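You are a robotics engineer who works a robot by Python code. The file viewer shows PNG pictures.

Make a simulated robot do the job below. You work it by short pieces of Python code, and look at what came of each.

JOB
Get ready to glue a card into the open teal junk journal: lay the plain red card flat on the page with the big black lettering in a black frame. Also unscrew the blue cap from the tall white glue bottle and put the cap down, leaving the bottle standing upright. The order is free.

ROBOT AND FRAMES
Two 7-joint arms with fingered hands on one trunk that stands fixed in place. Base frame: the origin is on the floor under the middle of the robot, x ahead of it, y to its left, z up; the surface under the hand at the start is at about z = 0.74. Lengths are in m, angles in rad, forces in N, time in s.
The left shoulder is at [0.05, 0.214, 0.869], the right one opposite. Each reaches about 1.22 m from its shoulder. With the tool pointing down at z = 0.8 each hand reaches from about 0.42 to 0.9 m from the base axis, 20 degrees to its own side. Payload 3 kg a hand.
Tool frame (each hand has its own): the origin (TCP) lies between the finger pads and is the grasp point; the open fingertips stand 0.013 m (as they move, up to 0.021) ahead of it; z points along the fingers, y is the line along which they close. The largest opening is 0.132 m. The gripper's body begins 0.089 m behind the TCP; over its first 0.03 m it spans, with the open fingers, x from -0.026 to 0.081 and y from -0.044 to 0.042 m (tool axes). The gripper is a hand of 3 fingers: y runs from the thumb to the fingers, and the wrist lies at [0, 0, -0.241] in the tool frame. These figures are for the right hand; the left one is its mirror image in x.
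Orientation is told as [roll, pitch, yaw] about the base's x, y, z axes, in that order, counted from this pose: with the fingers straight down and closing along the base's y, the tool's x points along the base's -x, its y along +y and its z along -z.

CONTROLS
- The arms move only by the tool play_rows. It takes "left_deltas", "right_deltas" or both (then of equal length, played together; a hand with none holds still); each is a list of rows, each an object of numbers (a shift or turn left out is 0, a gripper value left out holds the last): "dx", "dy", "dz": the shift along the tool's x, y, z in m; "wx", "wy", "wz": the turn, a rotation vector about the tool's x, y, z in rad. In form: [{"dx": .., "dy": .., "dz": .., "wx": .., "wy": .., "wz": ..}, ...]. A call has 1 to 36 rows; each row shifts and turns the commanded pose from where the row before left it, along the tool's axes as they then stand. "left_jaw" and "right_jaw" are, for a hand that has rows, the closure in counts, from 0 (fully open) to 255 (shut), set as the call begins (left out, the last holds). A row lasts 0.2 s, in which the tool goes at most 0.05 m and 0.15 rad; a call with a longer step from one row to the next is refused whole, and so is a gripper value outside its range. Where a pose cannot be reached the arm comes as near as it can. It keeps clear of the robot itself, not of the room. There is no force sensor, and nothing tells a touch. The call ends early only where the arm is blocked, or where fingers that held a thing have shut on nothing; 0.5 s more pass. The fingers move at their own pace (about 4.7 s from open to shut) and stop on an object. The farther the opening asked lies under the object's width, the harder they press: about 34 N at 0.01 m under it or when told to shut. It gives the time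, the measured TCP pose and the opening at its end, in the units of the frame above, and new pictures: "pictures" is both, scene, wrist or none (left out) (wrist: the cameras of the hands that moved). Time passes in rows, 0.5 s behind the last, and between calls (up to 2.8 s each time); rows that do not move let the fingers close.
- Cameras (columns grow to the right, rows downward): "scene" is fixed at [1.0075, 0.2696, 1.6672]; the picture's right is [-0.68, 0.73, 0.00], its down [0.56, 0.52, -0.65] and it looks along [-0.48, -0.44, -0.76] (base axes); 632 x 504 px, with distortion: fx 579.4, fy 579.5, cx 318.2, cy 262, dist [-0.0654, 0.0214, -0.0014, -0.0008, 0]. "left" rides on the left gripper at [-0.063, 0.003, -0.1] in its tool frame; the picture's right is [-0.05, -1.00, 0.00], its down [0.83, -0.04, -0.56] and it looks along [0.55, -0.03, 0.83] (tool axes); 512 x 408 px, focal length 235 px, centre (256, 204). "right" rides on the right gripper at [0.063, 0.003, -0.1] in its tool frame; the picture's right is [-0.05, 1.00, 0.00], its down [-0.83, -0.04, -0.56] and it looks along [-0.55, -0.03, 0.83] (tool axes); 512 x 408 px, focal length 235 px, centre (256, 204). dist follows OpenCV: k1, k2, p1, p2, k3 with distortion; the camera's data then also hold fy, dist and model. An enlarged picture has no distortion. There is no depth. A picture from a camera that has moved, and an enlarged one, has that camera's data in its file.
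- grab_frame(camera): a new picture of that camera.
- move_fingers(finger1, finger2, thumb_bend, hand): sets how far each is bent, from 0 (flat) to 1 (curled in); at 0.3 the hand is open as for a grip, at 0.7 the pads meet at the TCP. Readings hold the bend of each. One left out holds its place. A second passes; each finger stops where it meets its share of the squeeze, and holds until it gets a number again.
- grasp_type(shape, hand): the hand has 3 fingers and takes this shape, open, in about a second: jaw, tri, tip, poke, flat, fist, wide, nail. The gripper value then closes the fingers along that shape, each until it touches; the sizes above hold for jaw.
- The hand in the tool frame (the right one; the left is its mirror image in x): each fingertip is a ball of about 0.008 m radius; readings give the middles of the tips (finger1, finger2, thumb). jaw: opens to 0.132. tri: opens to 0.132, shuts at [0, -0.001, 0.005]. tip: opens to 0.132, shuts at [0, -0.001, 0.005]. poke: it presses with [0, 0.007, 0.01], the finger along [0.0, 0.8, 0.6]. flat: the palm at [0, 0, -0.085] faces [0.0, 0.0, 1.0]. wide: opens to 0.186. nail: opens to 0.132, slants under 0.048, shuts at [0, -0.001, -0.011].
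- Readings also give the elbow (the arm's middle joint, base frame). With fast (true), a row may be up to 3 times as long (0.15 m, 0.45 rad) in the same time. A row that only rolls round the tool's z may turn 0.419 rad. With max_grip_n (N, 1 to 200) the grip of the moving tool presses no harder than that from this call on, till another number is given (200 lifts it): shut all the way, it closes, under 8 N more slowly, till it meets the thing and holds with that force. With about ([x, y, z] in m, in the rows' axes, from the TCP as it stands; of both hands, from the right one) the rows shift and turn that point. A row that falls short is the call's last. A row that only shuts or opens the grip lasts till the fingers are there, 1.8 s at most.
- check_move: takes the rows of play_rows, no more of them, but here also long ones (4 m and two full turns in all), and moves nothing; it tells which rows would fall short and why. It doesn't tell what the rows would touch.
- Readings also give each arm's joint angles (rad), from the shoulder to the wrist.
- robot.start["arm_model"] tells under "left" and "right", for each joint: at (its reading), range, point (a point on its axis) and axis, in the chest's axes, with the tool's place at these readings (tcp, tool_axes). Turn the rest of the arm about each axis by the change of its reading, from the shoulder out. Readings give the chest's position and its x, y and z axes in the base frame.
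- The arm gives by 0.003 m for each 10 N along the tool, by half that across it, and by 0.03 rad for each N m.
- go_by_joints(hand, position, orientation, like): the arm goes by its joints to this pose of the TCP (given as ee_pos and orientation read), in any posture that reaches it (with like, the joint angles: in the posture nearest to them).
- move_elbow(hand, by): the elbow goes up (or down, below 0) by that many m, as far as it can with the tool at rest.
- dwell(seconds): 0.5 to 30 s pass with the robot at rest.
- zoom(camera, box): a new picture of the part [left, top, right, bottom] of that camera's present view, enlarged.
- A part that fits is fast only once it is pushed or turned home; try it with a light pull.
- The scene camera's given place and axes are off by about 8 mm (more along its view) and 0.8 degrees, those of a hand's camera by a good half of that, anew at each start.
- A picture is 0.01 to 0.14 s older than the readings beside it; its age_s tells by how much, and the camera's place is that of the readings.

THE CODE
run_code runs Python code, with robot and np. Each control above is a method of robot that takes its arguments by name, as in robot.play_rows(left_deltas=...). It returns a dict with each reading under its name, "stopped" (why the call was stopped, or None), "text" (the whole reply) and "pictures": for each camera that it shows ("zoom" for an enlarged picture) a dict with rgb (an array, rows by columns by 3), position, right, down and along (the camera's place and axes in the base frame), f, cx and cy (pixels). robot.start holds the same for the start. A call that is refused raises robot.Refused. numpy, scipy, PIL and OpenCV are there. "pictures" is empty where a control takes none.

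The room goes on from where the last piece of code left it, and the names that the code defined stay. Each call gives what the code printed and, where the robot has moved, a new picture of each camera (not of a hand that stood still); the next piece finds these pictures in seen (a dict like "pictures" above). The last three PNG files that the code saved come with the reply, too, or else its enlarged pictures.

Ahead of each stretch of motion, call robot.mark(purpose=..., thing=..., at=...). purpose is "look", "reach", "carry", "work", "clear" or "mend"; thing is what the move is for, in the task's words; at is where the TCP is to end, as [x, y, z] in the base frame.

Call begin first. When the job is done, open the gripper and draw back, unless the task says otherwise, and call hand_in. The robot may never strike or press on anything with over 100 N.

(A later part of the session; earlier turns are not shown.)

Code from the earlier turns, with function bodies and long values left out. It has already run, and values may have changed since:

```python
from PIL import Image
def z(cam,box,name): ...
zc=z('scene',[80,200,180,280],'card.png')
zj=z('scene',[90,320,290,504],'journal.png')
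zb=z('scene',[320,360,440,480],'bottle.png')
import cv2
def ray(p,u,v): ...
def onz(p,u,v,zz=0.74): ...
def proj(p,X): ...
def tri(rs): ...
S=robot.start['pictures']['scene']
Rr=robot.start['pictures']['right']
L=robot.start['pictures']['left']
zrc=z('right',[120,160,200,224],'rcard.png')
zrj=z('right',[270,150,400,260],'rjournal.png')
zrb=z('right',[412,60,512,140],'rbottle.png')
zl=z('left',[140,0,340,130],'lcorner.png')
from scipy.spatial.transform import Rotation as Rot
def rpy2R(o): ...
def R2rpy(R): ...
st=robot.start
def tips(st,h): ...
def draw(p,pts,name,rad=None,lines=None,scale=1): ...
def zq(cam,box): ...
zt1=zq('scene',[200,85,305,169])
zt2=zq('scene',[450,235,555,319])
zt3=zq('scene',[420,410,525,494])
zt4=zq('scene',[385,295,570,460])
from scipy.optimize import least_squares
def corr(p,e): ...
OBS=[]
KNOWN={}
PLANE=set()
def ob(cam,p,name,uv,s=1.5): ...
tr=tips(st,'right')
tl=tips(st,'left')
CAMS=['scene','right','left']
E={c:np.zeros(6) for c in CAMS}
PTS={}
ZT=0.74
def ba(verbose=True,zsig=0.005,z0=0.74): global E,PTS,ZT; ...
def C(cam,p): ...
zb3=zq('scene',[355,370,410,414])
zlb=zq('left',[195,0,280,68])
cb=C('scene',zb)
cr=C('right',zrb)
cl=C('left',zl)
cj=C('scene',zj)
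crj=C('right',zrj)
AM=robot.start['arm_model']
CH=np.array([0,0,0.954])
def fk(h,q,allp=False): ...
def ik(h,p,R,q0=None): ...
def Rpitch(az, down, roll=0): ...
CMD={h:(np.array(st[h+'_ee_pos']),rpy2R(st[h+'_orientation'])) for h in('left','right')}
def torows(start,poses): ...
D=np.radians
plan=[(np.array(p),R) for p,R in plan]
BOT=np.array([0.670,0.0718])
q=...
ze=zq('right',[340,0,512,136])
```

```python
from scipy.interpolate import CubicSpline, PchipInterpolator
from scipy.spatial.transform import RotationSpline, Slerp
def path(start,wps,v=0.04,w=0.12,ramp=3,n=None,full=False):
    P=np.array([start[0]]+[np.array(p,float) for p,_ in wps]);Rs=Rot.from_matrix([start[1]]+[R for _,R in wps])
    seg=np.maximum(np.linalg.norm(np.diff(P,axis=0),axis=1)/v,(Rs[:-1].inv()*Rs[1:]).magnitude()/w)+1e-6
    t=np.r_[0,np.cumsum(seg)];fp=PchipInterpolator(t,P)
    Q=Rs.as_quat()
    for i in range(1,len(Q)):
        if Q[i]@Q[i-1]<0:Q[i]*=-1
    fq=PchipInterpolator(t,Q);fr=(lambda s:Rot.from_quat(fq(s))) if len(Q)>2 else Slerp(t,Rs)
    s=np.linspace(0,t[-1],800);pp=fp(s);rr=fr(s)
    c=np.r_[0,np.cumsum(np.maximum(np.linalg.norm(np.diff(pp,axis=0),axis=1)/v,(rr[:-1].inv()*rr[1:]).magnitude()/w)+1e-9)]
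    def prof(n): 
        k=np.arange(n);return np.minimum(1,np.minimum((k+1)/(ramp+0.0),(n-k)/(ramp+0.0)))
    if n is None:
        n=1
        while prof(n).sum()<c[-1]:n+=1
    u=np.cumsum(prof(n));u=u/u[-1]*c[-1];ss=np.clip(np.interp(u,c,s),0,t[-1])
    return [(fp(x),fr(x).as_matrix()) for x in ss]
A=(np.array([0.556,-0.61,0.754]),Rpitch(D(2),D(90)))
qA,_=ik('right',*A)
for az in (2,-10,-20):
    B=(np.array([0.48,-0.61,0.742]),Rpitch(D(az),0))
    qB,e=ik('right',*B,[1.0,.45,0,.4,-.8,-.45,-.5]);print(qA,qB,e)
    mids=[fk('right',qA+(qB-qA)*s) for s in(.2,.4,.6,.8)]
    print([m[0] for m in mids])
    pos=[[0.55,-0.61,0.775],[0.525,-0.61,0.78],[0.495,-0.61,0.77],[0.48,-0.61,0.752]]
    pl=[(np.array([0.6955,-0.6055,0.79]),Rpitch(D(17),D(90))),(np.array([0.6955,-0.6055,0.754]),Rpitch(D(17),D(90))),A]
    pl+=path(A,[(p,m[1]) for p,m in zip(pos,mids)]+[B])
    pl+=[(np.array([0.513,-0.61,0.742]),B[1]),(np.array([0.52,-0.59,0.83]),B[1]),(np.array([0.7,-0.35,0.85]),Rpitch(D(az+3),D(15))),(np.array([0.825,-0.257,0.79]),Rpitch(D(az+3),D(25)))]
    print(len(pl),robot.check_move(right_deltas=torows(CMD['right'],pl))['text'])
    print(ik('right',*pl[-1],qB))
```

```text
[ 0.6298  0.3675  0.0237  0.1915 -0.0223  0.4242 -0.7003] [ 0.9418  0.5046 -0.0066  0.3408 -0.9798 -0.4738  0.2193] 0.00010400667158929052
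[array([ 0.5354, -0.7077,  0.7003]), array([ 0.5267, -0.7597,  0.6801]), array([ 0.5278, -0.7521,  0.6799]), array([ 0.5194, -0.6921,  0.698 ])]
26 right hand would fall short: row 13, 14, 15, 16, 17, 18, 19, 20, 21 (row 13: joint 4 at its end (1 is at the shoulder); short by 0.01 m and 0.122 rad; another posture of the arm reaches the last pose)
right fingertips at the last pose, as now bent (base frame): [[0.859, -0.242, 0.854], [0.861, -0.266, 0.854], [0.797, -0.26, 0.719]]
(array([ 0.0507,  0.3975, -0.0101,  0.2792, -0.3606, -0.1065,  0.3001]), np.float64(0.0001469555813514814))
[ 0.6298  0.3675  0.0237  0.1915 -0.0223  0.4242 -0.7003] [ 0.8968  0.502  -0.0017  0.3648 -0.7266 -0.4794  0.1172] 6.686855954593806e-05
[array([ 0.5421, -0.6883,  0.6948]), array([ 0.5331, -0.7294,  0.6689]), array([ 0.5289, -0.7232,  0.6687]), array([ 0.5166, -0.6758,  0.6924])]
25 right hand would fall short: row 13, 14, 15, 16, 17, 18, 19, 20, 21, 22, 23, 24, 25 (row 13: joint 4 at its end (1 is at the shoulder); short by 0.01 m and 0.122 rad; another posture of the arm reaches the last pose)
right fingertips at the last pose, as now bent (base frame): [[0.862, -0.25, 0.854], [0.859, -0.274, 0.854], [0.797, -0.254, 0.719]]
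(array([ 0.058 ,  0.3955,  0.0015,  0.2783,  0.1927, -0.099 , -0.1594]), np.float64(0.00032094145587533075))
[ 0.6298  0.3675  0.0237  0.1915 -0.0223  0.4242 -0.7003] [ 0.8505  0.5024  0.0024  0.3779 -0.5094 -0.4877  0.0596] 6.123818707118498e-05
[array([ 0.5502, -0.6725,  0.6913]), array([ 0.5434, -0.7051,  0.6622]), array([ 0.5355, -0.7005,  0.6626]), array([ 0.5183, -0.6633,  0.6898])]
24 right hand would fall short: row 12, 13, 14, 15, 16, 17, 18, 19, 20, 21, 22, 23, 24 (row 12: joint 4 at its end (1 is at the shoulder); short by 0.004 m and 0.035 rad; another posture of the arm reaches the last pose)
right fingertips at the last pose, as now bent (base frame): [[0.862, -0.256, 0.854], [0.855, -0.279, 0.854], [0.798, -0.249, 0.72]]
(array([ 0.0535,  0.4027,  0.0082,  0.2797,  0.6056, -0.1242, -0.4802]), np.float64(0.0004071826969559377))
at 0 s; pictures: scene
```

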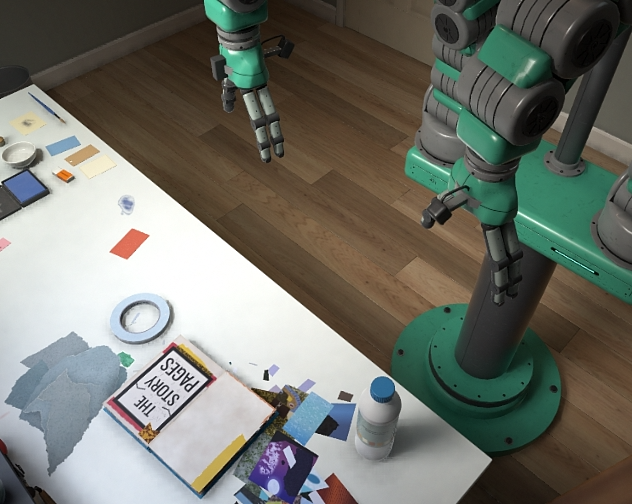

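```python
pre=[(np.array([0.6955,-0.6055,0.79]),Rpitch(D(17),D(90))),(np.array([0.6955,-0.6055,0.754]),Rpitch(D(17),D(90)))]
def chk(h,pl,start=None):
    r=robot.check_move(**{h+'_deltas':torows(start or CMD[h],pl)});return r['text'].split('\n')[0]
r=robot.check_move(right_deltas=torows(CMD['right'],pre));print({k:v for k,v in r.items() if k!='pictures'})
for y in(-0.61,-0.66,-0.72):
  for az,dn in[(0,0),(17,0),(35,0),(0,15),(17,15),(-20,15)]:
    A=(np.array([0.556,y,0.77]),Rpitch(D(17),D(90)))
    pl=pre+[A,(np.array([0.54,y-0.03,0.78]),Rpitch(D(-40),D(65),D(-45))),(np.array([0.49,y,0.742]),Rpitch(D(az),D(dn)))]
    print(y,az,dn,chk('right',pl))
```

```text
{'stopped': None, 'text': 'every row is in reach\nright fingertips at the last pose, as now bent (base frame): [[0.762, -0.573, 0.748], [0.769, -0.596, 0.748], [0.623, -0.628, 0.749]]', 'every row is in reach': '', 'right fingertips at the last pose, as now bent (base frame)': [[0.762, -0.573, 0.748], [0.769, -0.596, 0.748], [0.623, -0.628, 0.749]]}
-0.61 0 0 every row is in reach
-0.61 17 0 every row is in reach
-0.61 35 0 every row is in reach
-0.61 0 15 every row is in reach
-0.61 17 15 every row is in reach
-0.61 -20 15 every row is in reach
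-0.66 0 0 every row is in reach
-0.66 17 0 every row is in reach
-0.66 35 0 every row is in reach
-0.66 0 15 right hand would fall short: row 5 (row 5: joint 3 at its end (1 is at the shoulder); short by 0.038 m and 0.559 rad; another posture of the arm reaches the last pose)
-0.66 17 15 every row is in reach
-0.66 -20 15 every row is in reach
-0.72 0 0 every row is in reach
-0.72 17 0 every row is in reach
-0.72 35 0 every row is in reach
-0.72 0 15 every row is in reach
-0.72 17 15 every row is in reach
-0.72 -20 15 every row is in reach
at 0 s; pictures: scene
```

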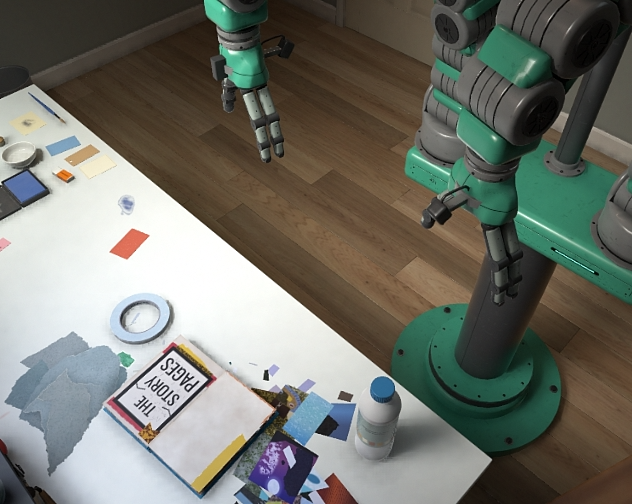

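```python
az=D(17);u17=np.array([np.cos(az),np.sin(az),0])
A=(np.array([0.555,-0.635,0.754]),Rpitch(az,D(90)))
B=(np.array([0.485,-0.656,0.742]),Rpitch(az,0))
for name,mid in [('swing',[([0.55,-0.64,0.775],Rpitch(D(-30),D(78),D(-42))),([0.525,-0.655,0.78],Rpitch(D(-35),D(55),D(-35))),([0.495,-0.66,0.765],Rpitch(D(-10),D(25),D(-12)))]),
                 ('swing2',[([0.55,-0.64,0.775],Rpitch(D(-10),D(78),D(-24))),([0.525,-0.655,0.78],Rpitch(D(-15),D(55),D(-20))),([0.495,-0.66,0.765],Rpitch(D(0),D(25),D(-6)))]),
                 ('plain',[([0.55,-0.64,0.775],Rpitch(az,D(78))),([0.525,-0.645,0.78],Rpitch(az,D(55))),([0.495,-0.653,0.765],Rpitch(az,D(25)))])]:
    pl=pre+[A]+path(A,mid+[B],w=0.14)
    n=len(pl)
    pl+=[(B[0]+0.03*u17,B[1]),(np.array([0.52,-0.62,0.83]),B[1]),(np.array([0.7,-0.35,0.85]),Rpitch(D(10),D(15))),(np.array([0.825,-0.257,0.79]),Rpitch(D(5),D(25))),(np.array([0.78,-0.26,0.79]),Rpitch(D(5),D(25)))]
    print(name,n,len(pl),chk('right',pl))
    q=None
    for p,R in pl:
        q,e=ik('right',p,R,q)
        print(q.round(2),round(e,2))
```

```text
swing 20 25 every row is in reach
[ 0.53  0.45  0.01 -0.02 -0.    0.6  -0.84] 3.87
[ 0.53  0.47  0.01 -0.02 -0.    0.58 -0.84] 4.23
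[ 0.68  0.38  0.    0.16 -0.    0.45 -0.99] 0.0
[ 0.7   0.37  0.    0.18  0.01  0.42 -0.98] 0.0
[ 0.71  0.35  0.    0.22  0.03  0.37 -0.97] 0.0
[ 0.73  0.33  0.    0.26  0.06  0.29 -0.96] 0.0
[ 0.75  0.32  0.    0.3   0.11  0.21 -0.97] 0.0
[ 0.78  0.32  0.01  0.33  0.21  0.14 -1.04] 0.0
[ 0.72  0.32  0.15  0.36  0.28  0.06 -1.29] 0.0
[ 0.67  0.33  0.04  0.4  -0.59 -0.05 -0.12] 0.0
[ 0.75  0.34  0.    0.41 -0.59 -0.12 -0.09] 0.0
[ 0.79  0.36  0.    0.41 -0.65 -0.19 -0.06] 0.0
[ 0.84  0.38 -0.    0.41 -0.74 -0.25 -0.01] 0.0
[ 0.88  0.4  -0.    0.4  -0.85 -0.29  0.06] 0.0
[ 0.92  0.42 -0.    0.38 -0.97 -0.33  0.15] 0.0
[ 0.95  0.45 -0.    0.36 -1.08 -0.37  0.24] 0.0
[ 0.98  0.47 -0.    0.33 -1.18 -0.4   0.34] 0.0
[ 0.99  0.5  -0.    0.28 -1.27 -0.44  0.46] 0.0
[ 1.    0.52 -0.    0.25 -1.33 -0.46  0.55] 0.0
[ 1.    0.54 -0.    0.22 -1.35 -0.47  0.62] 0.0
[ 0.95  0.54 -0.    0.21 -1.31 -0.46  0.64] 0.0
[ 0.92  0.45  0.    0.33 -1.25 -0.47  0.45] 0.0
[ 0.27  0.36  0.    0.41 -0.54 -0.32  0.21] 0.0
[ 0.04  0.4  -0.    0.28 -0.37 -0.11  0.3 ] 0.0
[ 0.06  0.38  0.    0.33 -0.3  -0.16  0.2 ] 0.0
swing2 18 23 every row is in reach
[ 0.53  0.45  0.01 -0.02 -0.    0.6  -0.84] 3.87
[ 0.53  0.47  0.01 -0.02 -0.    0.58 -0.84] 4.23
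[ 0.68  0.38  0.    0.16 -0.    0.45 -0.99] 0.0
[ 0.7   0.37  0.    0.18  0.02  0.42 -1.  ] 0.0
[ 0.73  0.35  0.    0.22  0.08  0.37 -1.03] 0.0
[ 0.78  0.33  0.01  0.26  0.18  0.3  -1.12] 0.0
[ 0.84  0.32  0.01  0.3   0.33  0.23 -1.27] 0.0
[ 0.92  0.32  0.03  0.34  0.65  0.16 -1.63] 0.0
[ 0.79  0.33  0.3   0.38  0.84  0.11 -2.21] 0.0
[ 0.7   0.34  0.5   0.39  0.93  0.12 -2.6 ] 0.0
[ 0.75  0.36  0.53  0.42  1.21  0.16 -3.  ] 0.0
[ 0.82  0.38  0.49  0.41  1.23  0.24 -3.  ] 0.0
[ 0.96  0.41  0.37  0.41  1.33  0.31 -3.  ] 0.0
[ 1.31  0.44  0.03  0.41  1.64  0.4  -3.  ] 0.0
[ 1.36  0.47  0.    0.36  1.57  0.45 -2.86] 0.0
[ 1.37  0.5  -0.    0.3   1.51  0.49 -2.72] 0.0
[ 1.37  0.52  0.    0.26  1.49  0.53 -2.62] 0.0
[ 1.37  0.54  0.    0.23  1.49  0.54 -2.56] 0.0
[ 1.32  0.54 -0.    0.23  1.53  0.53 -2.55] 0.0
[ 1.29  0.45 -0.    0.36  1.55  0.53 -2.79] 0.0
[ 0.64  0.35 -0.26  0.58  2.74  0.55 -3.  ] 0.0
[ 0.27  0.4  -0.09  0.46  2.86  0.34 -3.  ] 1.39
[ 0.31  0.38 -0.12  0.51  2.86  0.4  -3.  ] 1.92
plain 17 22 right hand would fall short: row 20, 21, 22 (row 20: joint 3, 7 at its end (1 is at the shoulder); short by 0.185 m and 0.157 rad; another posture of the arm reaches the last pose)
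[ 0.53  0.45  0.01 -0.02 -0.    0.6  -0.84] 3.87
[ 0.53  0.47  0.01 -0.02 -0.    0.58 -0.84] 4.23
[ 0.68  0.38  0.    0.16 -0.    0.45 -0.99] 0.0
[ 0.71  0.37  0.    0.18  0.04  0.43 -1.02] 0.0
[ 0.75  0.36  0.    0.2   0.12  0.4  -1.09] 0.0
[ 0.82  0.35  0.01  0.23  0.26  0.36 -1.24] 0.0
[ 0.91  0.34  0.01  0.26  0.43  0.33 -1.44] 0.0
[ 0.99  0.34  0.01  0.29  0.63  0.31 -1.69] 0.0
[ 1.08  0.35  0.01  0.31  0.84  0.31 -1.95] 0.0
[ 1.16  0.37  0.01  0.33  1.03  0.32 -2.19] 0.0
[ 1.22  0.39  0.01  0.34  1.16  0.34 -2.38] 0.0
[ 1.28  0.41  0.    0.33  1.26  0.38 -2.5 ] 0.0
[ 1.31  0.44  0.    0.32  1.32  0.42 -2.57] 0.0
[ 1.34  0.47  0.    0.3   1.37  0.46 -2.61] 0.0
[ 1.36  0.5   0.    0.28  1.42  0.5  -2.6 ] 0.0
[ 1.37  0.53  0.    0.25  1.46  0.53 -2.58] 0.0
[ 1.37  0.54  0.    0.23  1.49  0.54 -2.56] 0.0
[ 1.32  0.54 -0.    0.23  1.53  0.53 -2.55] 0.0
[ 1.29  0.45 -0.    0.36  1.55  0.53 -2.79] 0.0
[ 0.64  0.35 -0.26  0.58  2.74  0.55 -3.  ] 0.0
[ 0.27  0.4  -0.09  0.46  2.86  0.34 -3.  ] 1.39
[ 0.31  0.38 -0.12  0.51  2.86  0.4  -3.  ] 1.92
at 0 s; pictures: scene
```

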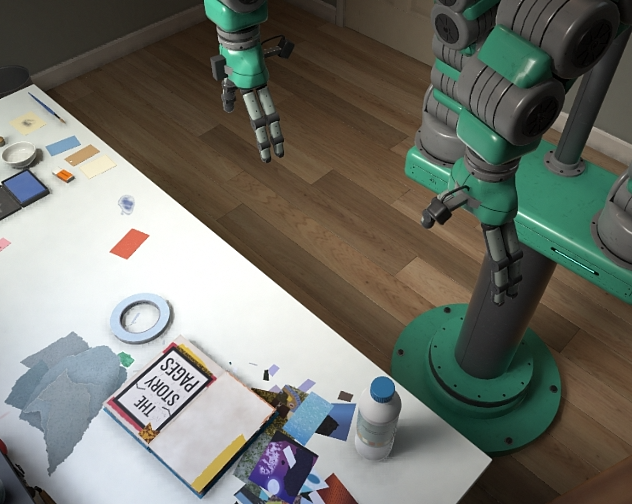

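```python
LAST=robot.start
def report(r,hands=('right',)):
    print('t',r['time_s'],'stopped',r['stopped'])
    for h in hands:
        p=np.array(r[h+'_ee_pos']);R=rpy2R(r[h+'_orientation'])
        print(h,'pos',p,'err mm',(1000*(p-CMD[h][0])).round(1),'rot err',Rot.from_matrix(R@CMD[h][1].T).as_rotvec().round(3),'w',r[h+'_gripper_width'],'bend',r[h+'_bend'])
        print('  tips',r[h+'_fingertips'],'q',r[h+'_joint angles'],'elbow',r[h+'_elbow'])
def play(right=None,left=None,quiet=False,**kw):
    global LAST
    a={}
    if right and left:
        n=max(len(right),len(left));right=right+[right[-1]]*(n-len(right));left=left+[left[-1]]*(n-len(left))
    for h,pl in(('right',right),('left',left)):
        if pl:a[h+'_deltas']=torows(CMD[h],pl)
    r=robot.play_rows(**a,**kw);LAST=r
    for h,pl in(('right',right),('left',left)):
        if pl:CMD[h]=(np.array(pl[-1][0]),pl[-1][1])
    if not quiet:report(r,[h for h,pl in(('right',right),('left',left)) if pl])
    if r['stopped']:print(r['text'])
    return r
CARD=np.mean([PTS[f'c{i}'] for i in range(4)],0)
Pp=CARD+0.014*u17;Rp=Rpitch(az,D(88))
pl=path(CMD['right'],[([0.665,-0.56,0.90],Rpitch(az+D(10),D(88))),([Pp[0],Pp[1],0.785],Rp)],v=0.033)
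print(len(pl),chk('right',pl))
robot.mark(purpose='reach',thing='plain red card',at=[float(Pp[0]),float(Pp[1]),0.754])
r=play(right=pl,right_jaw=228)
print(r['text'])
```

```text
17 every row is in reach
t 3.9 stopped None
right pos [ 0.6973 -0.6054  0.7835] err mm [ 0.  -0.6 -1.5] rot err [ 0.003 -0.001  0.002] w 0.0143 bend [0.66, 0.66, 0.66]
  tips [[0.0122, 0.0154, 0.0053], [-0.0113, 0.0154, 0.005], [-0.0001, -0.0163, 0.0041]] q [0.37, 0.405, 0.133, 0.14, -0.065, 0.447, -0.904] elbow [0.4956, -0.4819, 1.1676]
time_s: 3.9
left_ee_pos: [0.5275, 0.0765, 1.1037]
left_orientation: [0.0, -0.001, -0.246]
left_gripper_width: 0.1321
left_shape: jaw
left_bend: [0.3, 0.3, 0.3]
left_fingertips: [[-0.0117, 0.0733, 0.005], [0.0125, 0.0746, 0.0043], [0.0005, -0.0756, 0.0037]]
left_joint angles: [-0.311, 0.087, 0.023, 0.335, -0.044, 0.515, 1.625]
left_elbow: [0.2953, 0.1509, 1.4544]
right_ee_pos: [0.6973, -0.6054, 0.7835]
right_orientation: [0.037, 0.002, -1.272]
right_gripper_width: 0.0143
right_shape: jaw
right_bend: [0.66, 0.66, 0.66]
right_fingertips: [[0.0122, 0.0154, 0.0053], [-0.0113, 0.0154, 0.005], [-0.0001, -0.0163, 0.0041]]
right_joint angles: [0.37, 0.405, 0.133, 0.14, -0.065, 0.447, -0.904]
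right_elbow: [0.4956, -0.4819, 1.1676]
right joints allow a turn about the tool's z of: [4.014, -2.269]
chest position: [0.0003, 0.0008, 0.953]
chest axes: [[1.0, 0.0, 0.0], [0.0, 1.0, 0.0], [0.0, 0.0, 1.0]]
at 4 s; pictures: scene, right
```

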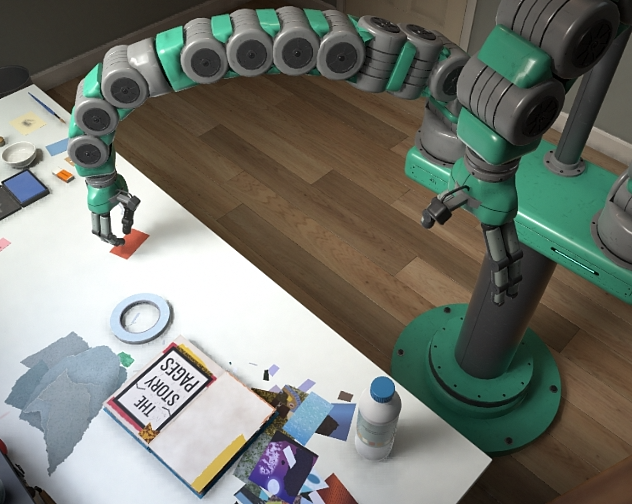

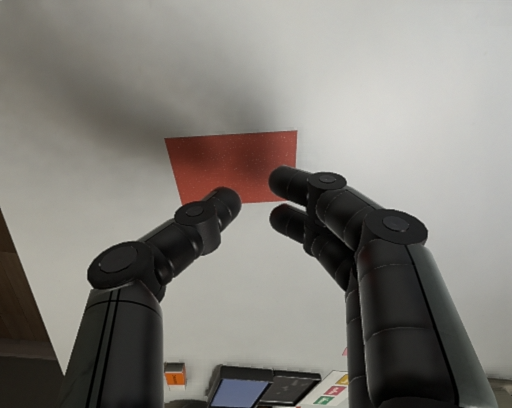

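```python
z1=zq('right',[150,100,360,268]);z2=zq('scene',[70,185,165,262])
draw(C('right',z1),tips(LAST,'right'),'a.png',0.008,lines=[[PTS[f'c{i%4}'] for i in range(5)]],scale=2)
draw(C('scene',z2),tips(LAST,'right'),'b.png',0.008,scale=2)
Image.fromarray((255*(z1['rgb']/255.)**0.5).astype('uint8')).resize((1024,816),Image.BICUBIC).save('c.png')
rr=robot.grab_frame(camera='right');print(rr['text'])
```

```text
taken
at 4 s; pictures: a.png, b.png, c.png
```

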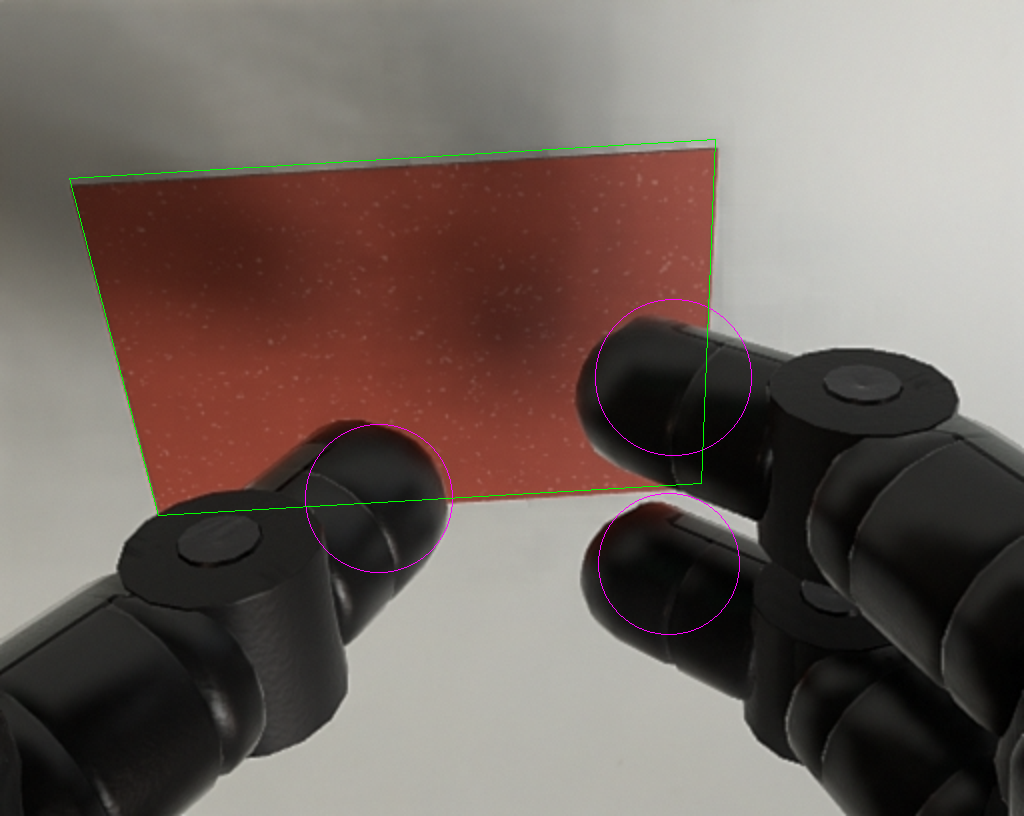

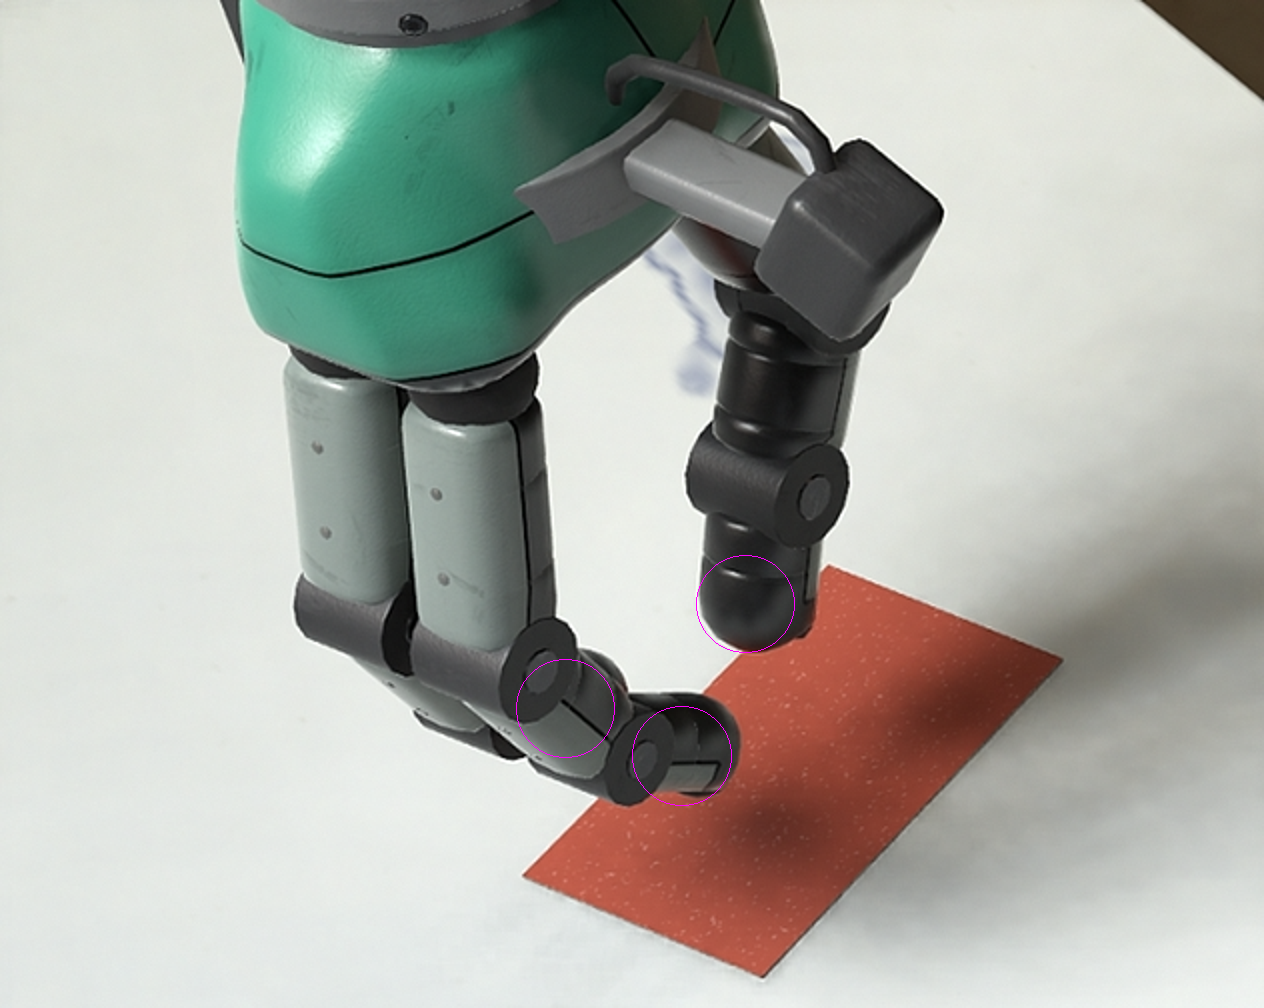

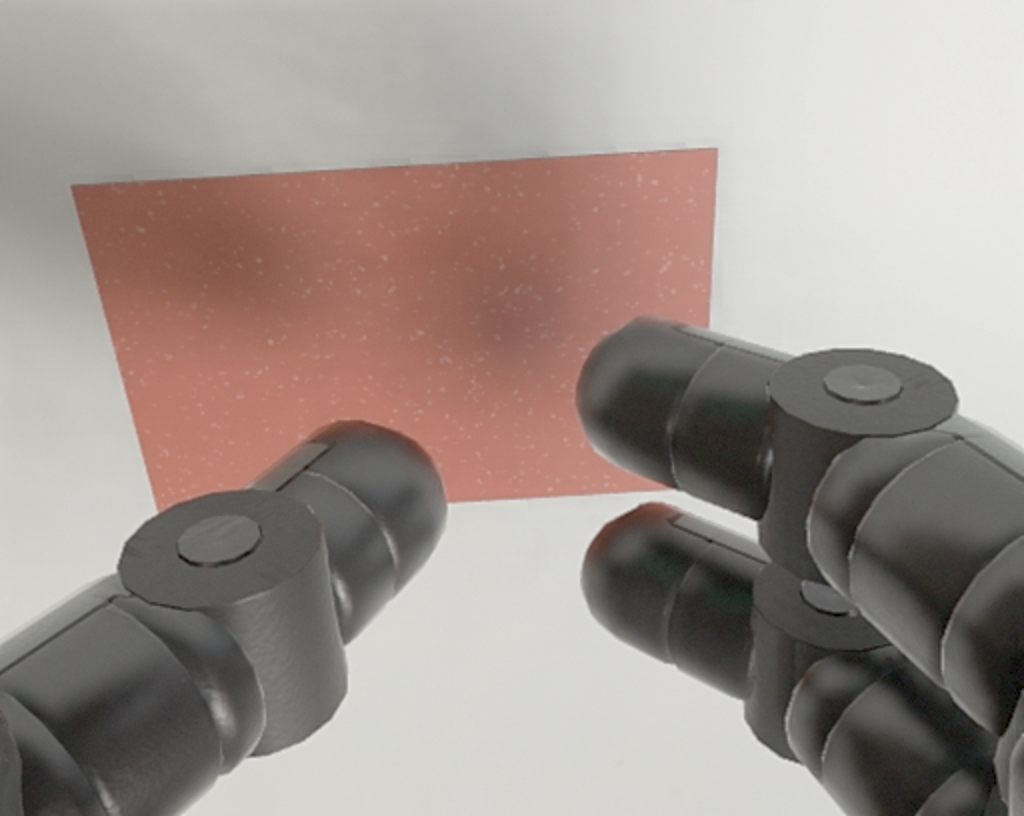

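```python
h2=lambda uv:(np.array(uv)+.5)/2-.5
ob('right',z1,'c1',h2((71.5,185)),2);ob('right',z1,'c2',h2((718,148)),2)
t=tips(LAST,'right')
for i,uv in enumerate([(655,392),(653,572),(370,496)]):
    KNOWN[f'tb{i}']=t[i];ob('right',z1,f'tb{i}',h2(uv),6)
ob('scene',z2,'tb2',h2((752,603)),5)
print(z1['position'],np.array(LAST['right_ee_pos'])+rpy2R(LAST['right_orientation'])@[0.063,0.003,-0.1])
ba(False);print([PTS[f'c{i}'] for i in range(4)])
s=seen['right'];print([onz(C('right',s),*uv,ZT) for uv in[(1,216),(30,298),(60,373)]])
```

```text
[ 0.6772 -0.5457  0.8854] [ 0.6781 -0.5456  0.8837]
cost 10.070774595834248 zt 0.7418271869040799 0.0011311718420363617 [ 0.2445  0.0493 -0.054 ]
scene [ 0.      0.0085 -0.0122  0.0008 -0.0077 -0.0006] [0.0013 0.0024 0.0012 0.0026 0.0012 0.0022]
right [ 0.001  -0.0053 -0.0001 -0.0045 -0.0012  0.0022] [0.0006 0.0007 0.0008 0.0022 0.0013 0.0017]
left [ 0.0027  0.0034 -0.0043 -0.0015  0.0061 -0.0003] [0.0009 0.001  0.0012 0.0028 0.0015 0.003 ]
[]
[array([ 0.6537, -0.6448,  0.7418]), array([ 0.6395, -0.5967,  0.7418]), array([ 0.7157, -0.5738,  0.7419]), array([ 0.7304, -0.6218,  0.7419])]
[array([ 0.5297, -0.6805,  0.7418]), array([ 0.5246, -0.7786,  0.7418]), array([ 0.5203, -0.9409,  0.7418])]
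at 4 s; pictures: none, as the robot has not moved
```

```python
CARD=np.mean([PTS[f'c{i}'] for i in range(4)],0);Pp=CARD+0.013*u17
r=play(right=[(np.array([Pp[0],Pp[1],zz]),Rp) for zz in(0.777,0.766,0.758,0.7545,0.7525)])
def campose(h):
    p=robot.grab_frame(camera=h)['pictures'][h]
    s0=robot.start['pictures'][h];M0=np.array([s0['right'],s0['down'],s0['along']]).T;R_0=rpy2R(robot.start[h+'_orientation'])
    Mt=R_0.T@M0;pt=R_0.T@(s0['position']-np.array(robot.start[h+'_ee_pos']))
    R=np.array([p['right'],p['down'],p['along']]).T@Mt.T
    return p['position']-R@pt,R
print(campose('right')[0])
z1=zq('right',[130,100,380,300]);Image.fromarray((255*(z1['rgb']/255.)**0.6).astype('uint8')).resize((1024,816),Image.BICUBIC).save('c.png')
```

```text
t 5.1 stopped None
right pos [ 0.6972 -0.607   0.7565] err mm [-0.1 -1.5  4. ] rot err [-0.002  0.004  0.003] w 0.0153 bend [0.66, 0.66, 0.65]
  tips [[0.0122, 0.0154, 0.0053], [-0.0113, 0.0154, 0.005], [-0.0001, -0.0163, 0.0041]] q [0.368, 0.417, 0.134, 0.143, -0.061, 0.429, -0.908] elbow [0.4992, -0.4831, 1.1509]
[ 0.6965 -0.6068  0.7557]
at 5 s; pictures: scene, right, c.png
```

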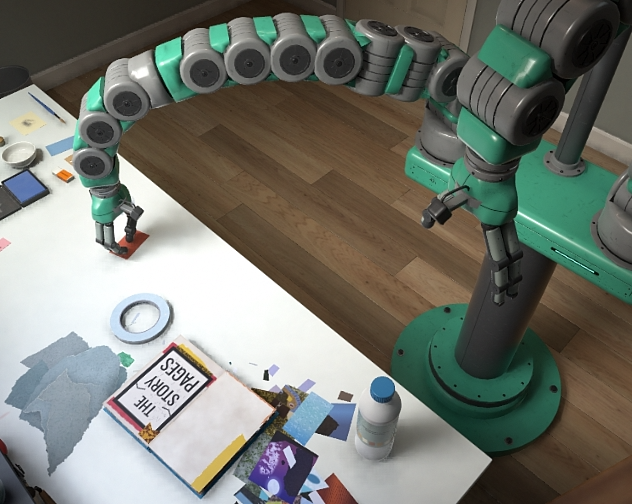

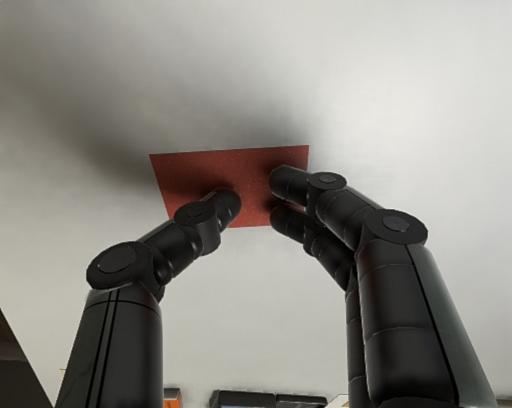

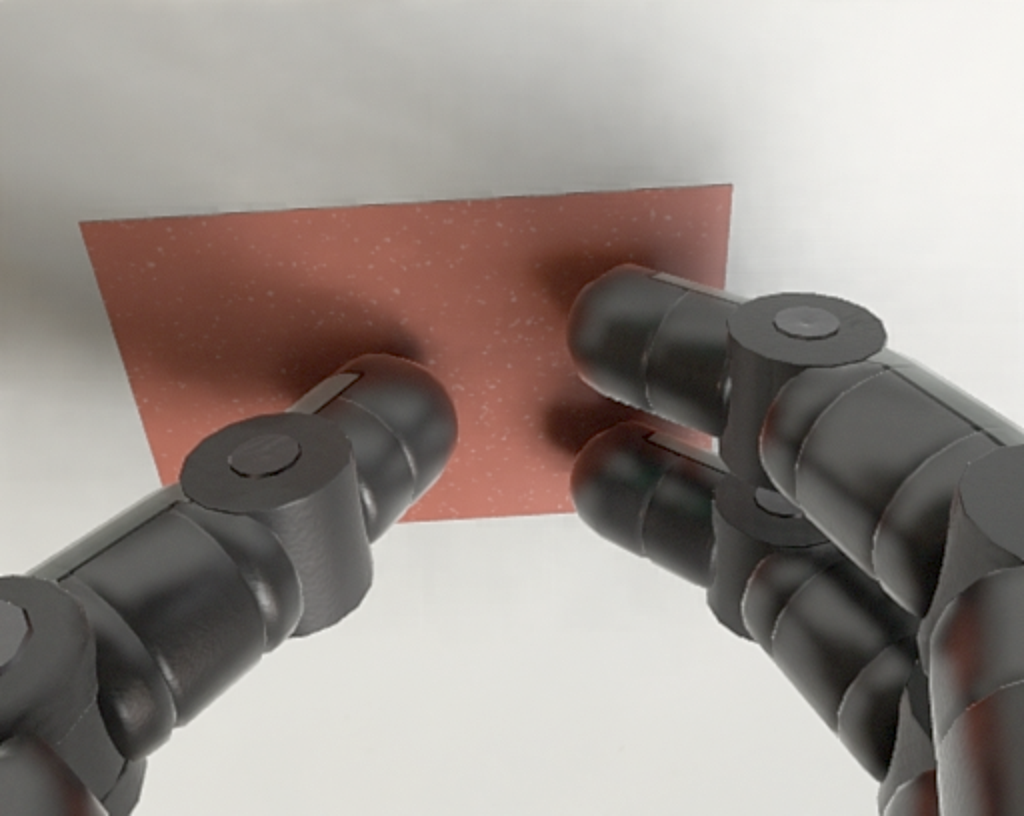

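```python
robot.mark(purpose='work',thing='plain red card',at=[0.556,-0.635,0.754])
pl=path(CMD['right'],[([0.585,-0.629,0.7535],Rp)],v=0.014)
r=play(right=pl)
print(campose('right')[0])
```

```text
t 7.8 stopped None
right pos [ 0.5849 -0.6292  0.7552] err mm [-0.1 -0.2  1.7] rot err [-0.002  0.002  0.003] w 0.0146 bend [0.66, 0.66, 0.65]
  tips [[0.0122, 0.0154, 0.0053], [-0.0113, 0.0154, 0.005], [-0.0002, -0.0174, 0.0058]] q [0.469, 0.333, 0.175, 0.279, -0.187, 0.33, -0.962] elbow [0.4242, -0.518, 1.2038]
[ 0.5855 -0.6311  0.7568]
at 8 s; pictures: scene, right
```

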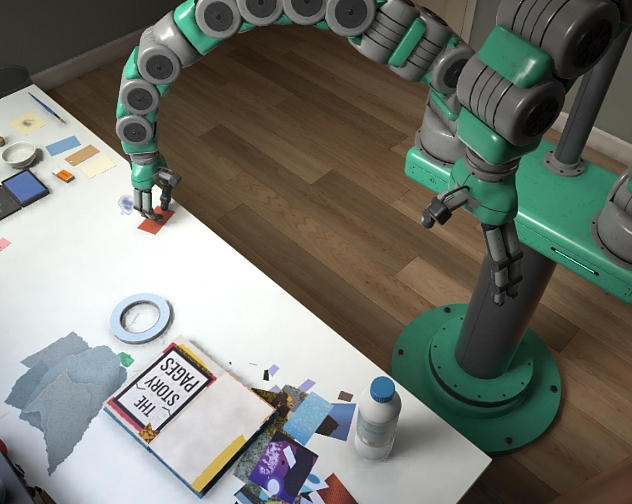

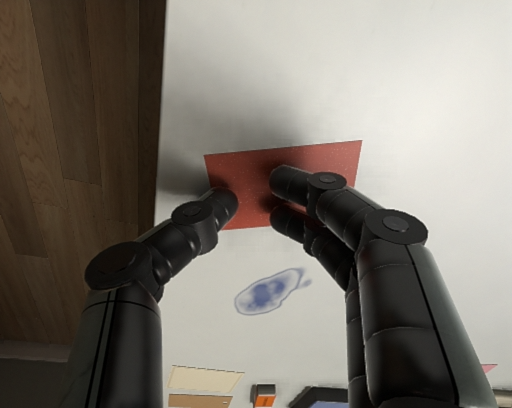

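```python
z1=zq('right',[130,100,380,300]);Image.fromarray((255*(z1['rgb']/255.)**0.6).astype('uint8')).resize((1024,816),Image.BICUBIC).save('c.png')
z2=zq('scene',[110,170,215,254]);Image.fromarray(z2['rgb']).save('b.png')
s=C('right',seen['right'])
print([onz(s,*uv,ZT) for uv in[(204,155),(362,140)]])
print([onz(s,*uv,ZT) for uv in[(168,3),(162,100),(156.5,190)]])
print(tips(LAST,'right'))
```

```text
[array([ 0.5557, -0.6154,  0.7418]), array([ 0.6308, -0.5896,  0.7418])]
[array([ 0.5359, -0.5599,  0.7418]), array([ 0.5347, -0.594 ,  0.7418]), array([ 0.533 , -0.6416,  0.7418])]
[[ 0.5962 -0.613   0.7504]
 [ 0.6031 -0.6354  0.7507]
 [ 0.5685 -0.6345  0.7488]]
at 9 s; pictures: c.png, b.png
```

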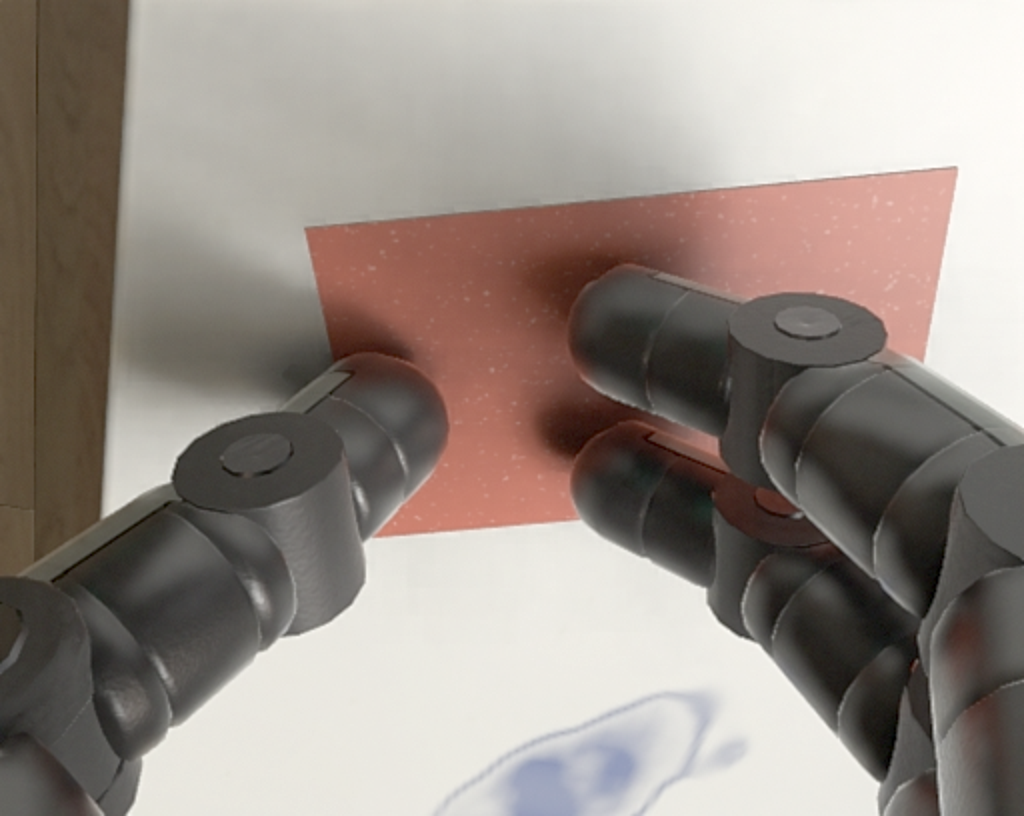

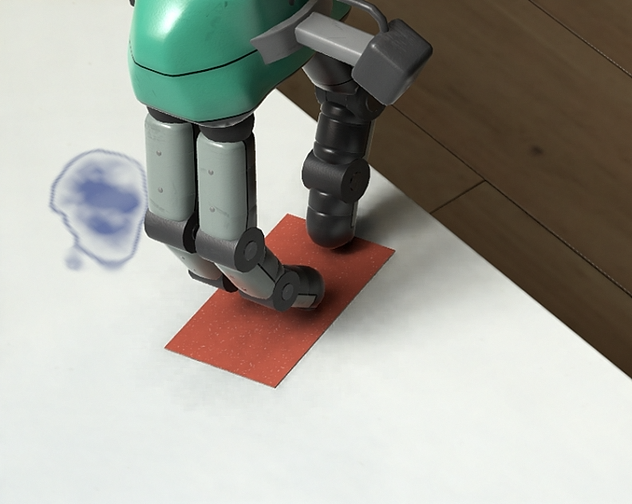

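```python
Rp2=Rpitch(az,D(86.5))
robot.mark(purpose='mend',thing='plain red card',at=[0.640,-0.613,0.754])
pl=path(CMD['right'],[([0.587,-0.6285,0.764],Rp),([0.612,-0.621,0.769],Rp2),([0.638,-0.6135,0.764],Rp2),([0.640,-0.613,0.7535],Rp2)],v=0.014,ramp=2)
r=play(right=pl)
def cardcorners(p,zz=None):
    a=p['rgb'].astype(float);m=((a[...,0]>1.55*a[...,1])&(a[...,0]>1.7*a[...,2])&(a[...,0]>50)).astype('uint8')
    m=cv2.morphologyEx(m,cv2.MORPH_OPEN,np.ones((2,2),'uint8'))
    n,lab,stt,_=cv2.connectedComponentsWithStats(m);k=1+np.argmax(stt[1:,4]);ys,xs=np.nonzero(lab==k)
    return [(xs[i],ys[i]) for i in(np.argmin(xs+ys),np.argmax(xs-ys))]
p=robot.grab_frame(camera='right')['pictures']['right'];print([onz(C('right',p),*uv,ZT) for uv in cardcorners(p)])
robot.mark(purpose='work',thing='plain red card',at=[0.587,-0.627,0.754])
r=play(right=path(CMD['right'],[([0.587,-0.627,0.7535],Rp2)],v=0.007,ramp=2))
p=robot.grab_frame(camera='right')['pictures']['right'];print([onz(C('right',p),*uv,ZT) for uv in cardcorners(p)]);print(campose('right')[0])
```

```text
t 10.9 stopped None
right pos [ 0.6373 -0.613   0.7551] err mm [-2.7 -0.   1.6] rot err [0.002 0.004 0.003] w 0.0152 bend [0.66, 0.66, 0.66]
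  tips [[0.0122, 0.0154, 0.0053], [-0.0113, 0.0154, 0.005], [0.0002, -0.0159, 0.0042]] q [0.405, 0.36, 0.169, 0.234, -0.12, 0.358, -0.951] elbow [0.456, -0.5028, 1.1832]
[array([ 0.5556, -0.615 ,  0.7418]), array([ 0.6306, -0.5902,  0.7418])]
t 13.2 stopped None
right pos [ 0.5885 -0.6279  0.7572] err mm [ 1.5 -0.9  3.7] rot err [-0.     0.001  0.   ] w 0.0154 bend [0.66, 0.66, 0.65]
  tips [[0.0122, 0.0154, 0.0053], [-0.0113, 0.0154, 0.005], [0.0002, -0.0174, 0.0051]] q [0.463, 0.33, 0.185, 0.283, -0.18, 0.321, -0.977] elbow [0.4173, -0.5219, 1.2009]
[array([ 0.5297, -0.6233,  0.7418]), array([ 0.6049, -0.5991,  0.7418])]
[ 0.5883 -0.6305  0.757 ]
at 14 s; pictures: scene, right
```

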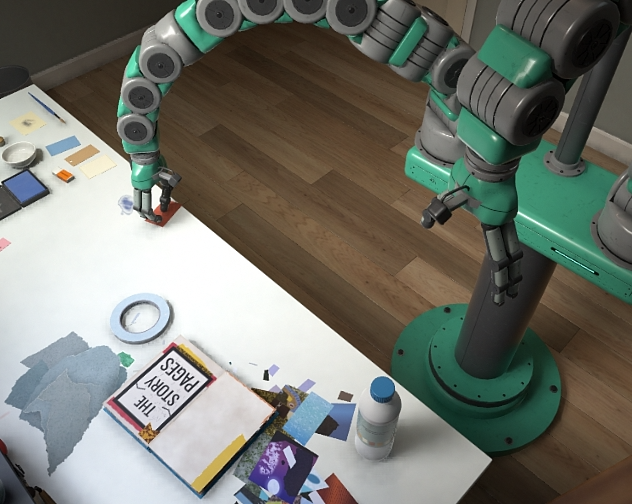

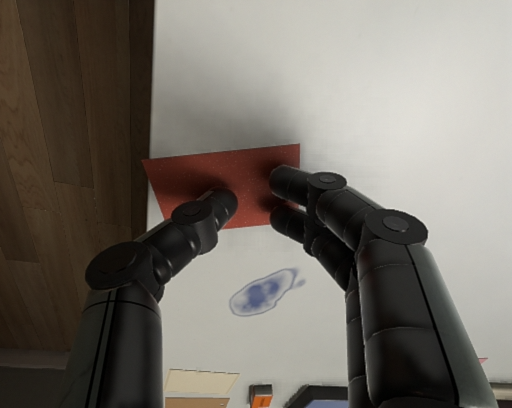

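```python
Rp3=Rpitch(az,D(93))
robot.mark(purpose='work',thing='plain red card',at=[0.558,-0.635,0.754])
pl=[(np.array([0.585,-0.6275,0.7528]),Rp3),(np.array([0.571,-0.6315,0.7526]),Rp3),(np.array([0.557,-0.6355,0.7526]),Rp3)]
r=play(right=pl)
p=robot.grab_frame(camera='right')['pictures']['right'];print(cardcorners(p),[onz(C('right',p),*uv,ZT) for uv in cardcorners(p)]);print(campose('right')[0])
z1=zq('right',[130,100,380,300]);Image.fromarray((255*(z1['rgb']/255.)**0.6).astype('uint8')).resize((1024,816),Image.BICUBIC).save('c.png')
```

```text
t 14.9 stopped None
right pos [ 0.5552 -0.6354  0.7547] err mm [-1.8  0.1  2.1] rot err [-0.002 -0.004  0.   ] w 0.0138 bend [0.68, 0.68, 0.66]
  tips [[0.0116, 0.0117, 0.0045], [-0.0122, 0.0121, 0.0042], [0.0007, -0.0139, 0.0025]] q [0.499, 0.328, 0.15, 0.288, -0.244, 0.339, -0.913] elbow [0.4209, -0.5171, 1.2048]
[(np.int64(158), np.int64(158)), (np.int64(314), np.int64(150))] [array([ 0.5046, -0.6295,  0.7418]), array([ 0.5797, -0.605 ,  0.7418])]
[ 0.5582 -0.6372  0.755 ]
at 15 s; pictures: scene, right, c.png
```

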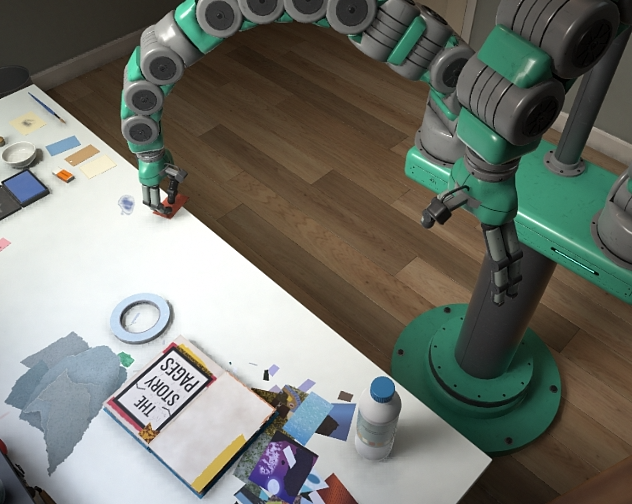

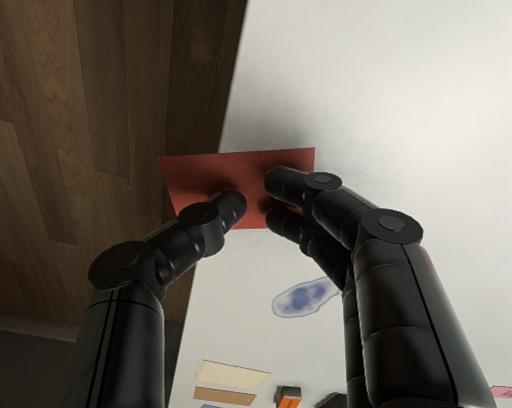

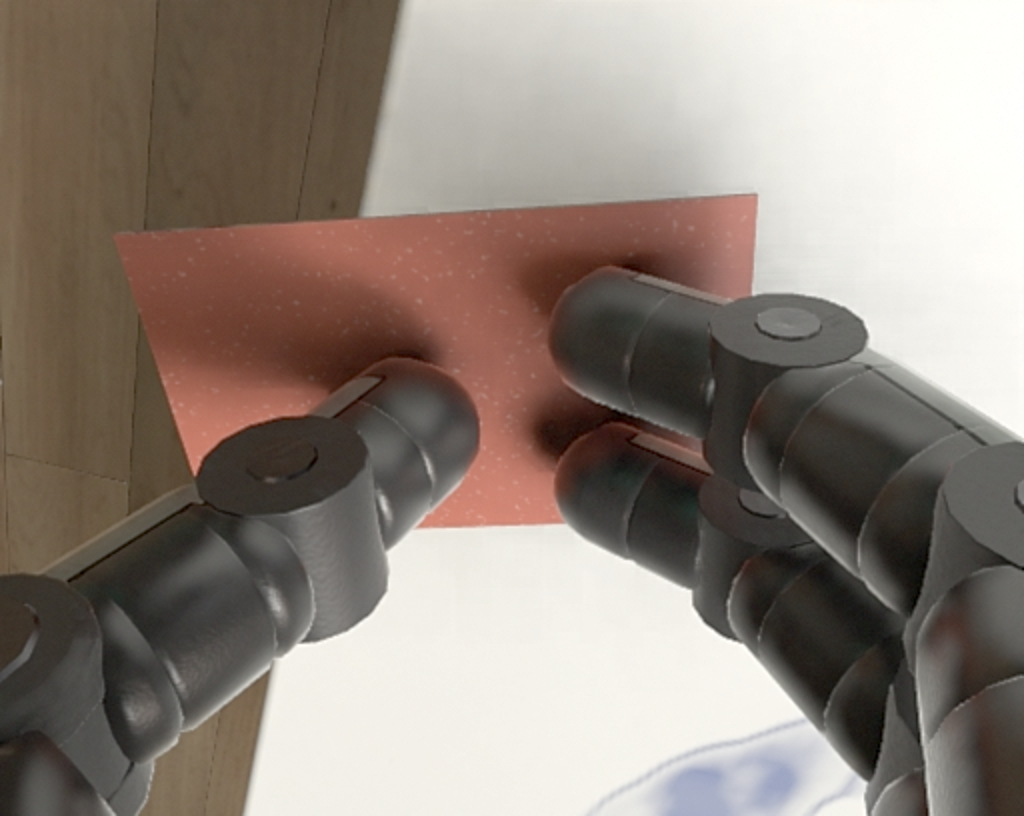

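```python
az=D(18);u=np.array([np.cos(az),np.sin(az),0]);nl=np.array([-np.sin(az),np.cos(az),0])
PIN=np.array([0.5194,-0.6457,ZT]);Rg=Rpitch(az,0)
G=PIN-0.0045*u
B=(G-0.030*u,Rg)
mid=[([0.556,-0.637,0.768],Rpitch(D(10),D(90),D(-7))),([0.546,-0.642,0.787],Rpitch(D(-30),D(77),D(-42))),([0.518,-0.655,0.792],Rpitch(D(-35),D(55),D(-35))),([0.487,-0.66,0.772],Rpitch(D(-10),D(25),D(-12)))]
pl=path(CMD['right'],mid+[B],w=0.135,v=0.016,ramp=2)
for p,R in pl:
    print(p,(p+R@[0,-0.026,0.006]),(p+R@[0,-0.045,-0.035]))
ext=[(G,Rg),(np.array([0.52,-0.62,0.83]),Rg),(np.array([0.7,-0.35,0.85]),Rpitch(D(10),D(15))),(np.array([0.825,-0.257,0.795]),Rpitch(D(5),D(28))),(np.array([0.80,-0.26,0.785]),Rpitch(D(5),D(60)))]
print(len(pl),chk('right',pl+ext))
```

```text
[ 0.5567 -0.6361  0.7604] [ 0.5317 -0.6437  0.7552] [ 0.5148 -0.6492  0.7967]
[ 0.554  -0.6383  0.7756] [ 0.5294 -0.6457  0.7685] [ 0.5091 -0.6502  0.8087]
[ 0.5486 -0.6408  0.785 ] [ 0.5245 -0.6474  0.7757] [ 0.4999 -0.6484  0.8136]
[ 0.5419 -0.6441  0.7885] [ 0.5185 -0.65    0.777 ] [ 0.4901 -0.6475  0.8121]
[ 0.5339 -0.6483  0.7904] [ 0.5115 -0.6534  0.7769] [ 0.4799 -0.6471  0.8086]
[ 0.525  -0.6526  0.7916] [ 0.5038 -0.6569  0.7761] [ 0.4696 -0.6471  0.804 ]
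[ 0.5151 -0.6556  0.7918] [ 0.4957 -0.6599  0.774 ] [ 0.4589 -0.6476  0.7972]
[ 0.506  -0.6573  0.7891] [ 0.4891 -0.662   0.769 ] [ 0.4495 -0.6498  0.787 ]
[ 0.4984 -0.6585  0.7851] [ 0.4844 -0.6635  0.7629] [ 0.4424 -0.6528  0.7758]
[ 0.4922 -0.6594  0.7804] [ 0.4813 -0.6644  0.7566] [ 0.4376 -0.656   0.7644]
[ 0.488  -0.6599  0.7752] [ 0.4801 -0.6647  0.7501] [ 0.4354 -0.659   0.7531]
[ 0.4869 -0.66    0.7696] [ 0.4819 -0.664   0.7437] [ 0.4368 -0.6615  0.7424]
[ 0.4868 -0.6597  0.7638] [ 0.4845 -0.6627  0.7374] [ 0.4397 -0.6636  0.7319]
[ 0.4867 -0.6591  0.7577] [ 0.4871 -0.661   0.7311] [ 0.4431 -0.6653  0.7214]
[ 0.4866 -0.6583  0.7514] [ 0.4894 -0.6588  0.7249] [ 0.447  -0.6665  0.7113]
[ 0.4866 -0.6571  0.745 ] [ 0.4914 -0.6561  0.7188] [ 0.4512 -0.6671  0.7015]
[ 0.4866 -0.6564  0.7418] [ 0.4923 -0.6545  0.7158] [ 0.4533 -0.6672  0.6968]
17 every row is in reach
at 15 s; pictures: scene
```

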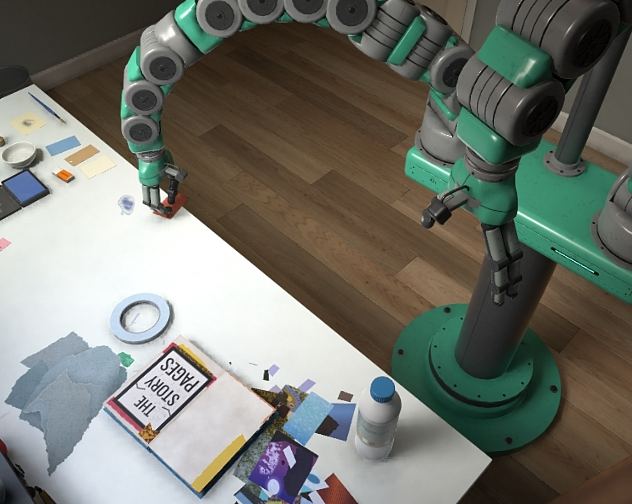

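```python
robot.mark(purpose='reach',thing='plain red card',at=[float(x) for x in G])
up=(np.array([0.557,-0.6358,0.768]),Rpitch(D(15),D(91),D(-2)))
r=play(right=[(np.array([0.557,-0.6355,0.759]),Rp3),up],quiet=True)
pl=path(CMD['right'],mid[1:]+[B],w=0.135,v=0.016,ramp=2)
msg=chk('right',pl+ext);print(msg)
if msg.startswith('every'):
    r=play(right=pl,right_jaw=195)
    print(campose('right')[0])
```

```text
every row is in reach
t 19.6 stopped None
right pos [ 0.4864 -0.6554  0.742 ] err mm [-0.2  1.   0.2] rot err [ 0.    -0.001  0.004] w 0.0305 bend [0.61, 0.61, 0.6]
  tips [[0.0123, 0.0225, 0.005], [-0.0119, 0.0229, 0.0051], [-0.0003, -0.0254, 0.0045]] q [1.257, 0.473, 0.113, 0.367, -1.801, -0.532, 0.25] elbow [0.1408, -0.7012, 0.9798]
[ 0.4853 -0.658   0.7433]
at 20 s; pictures: scene, right
```

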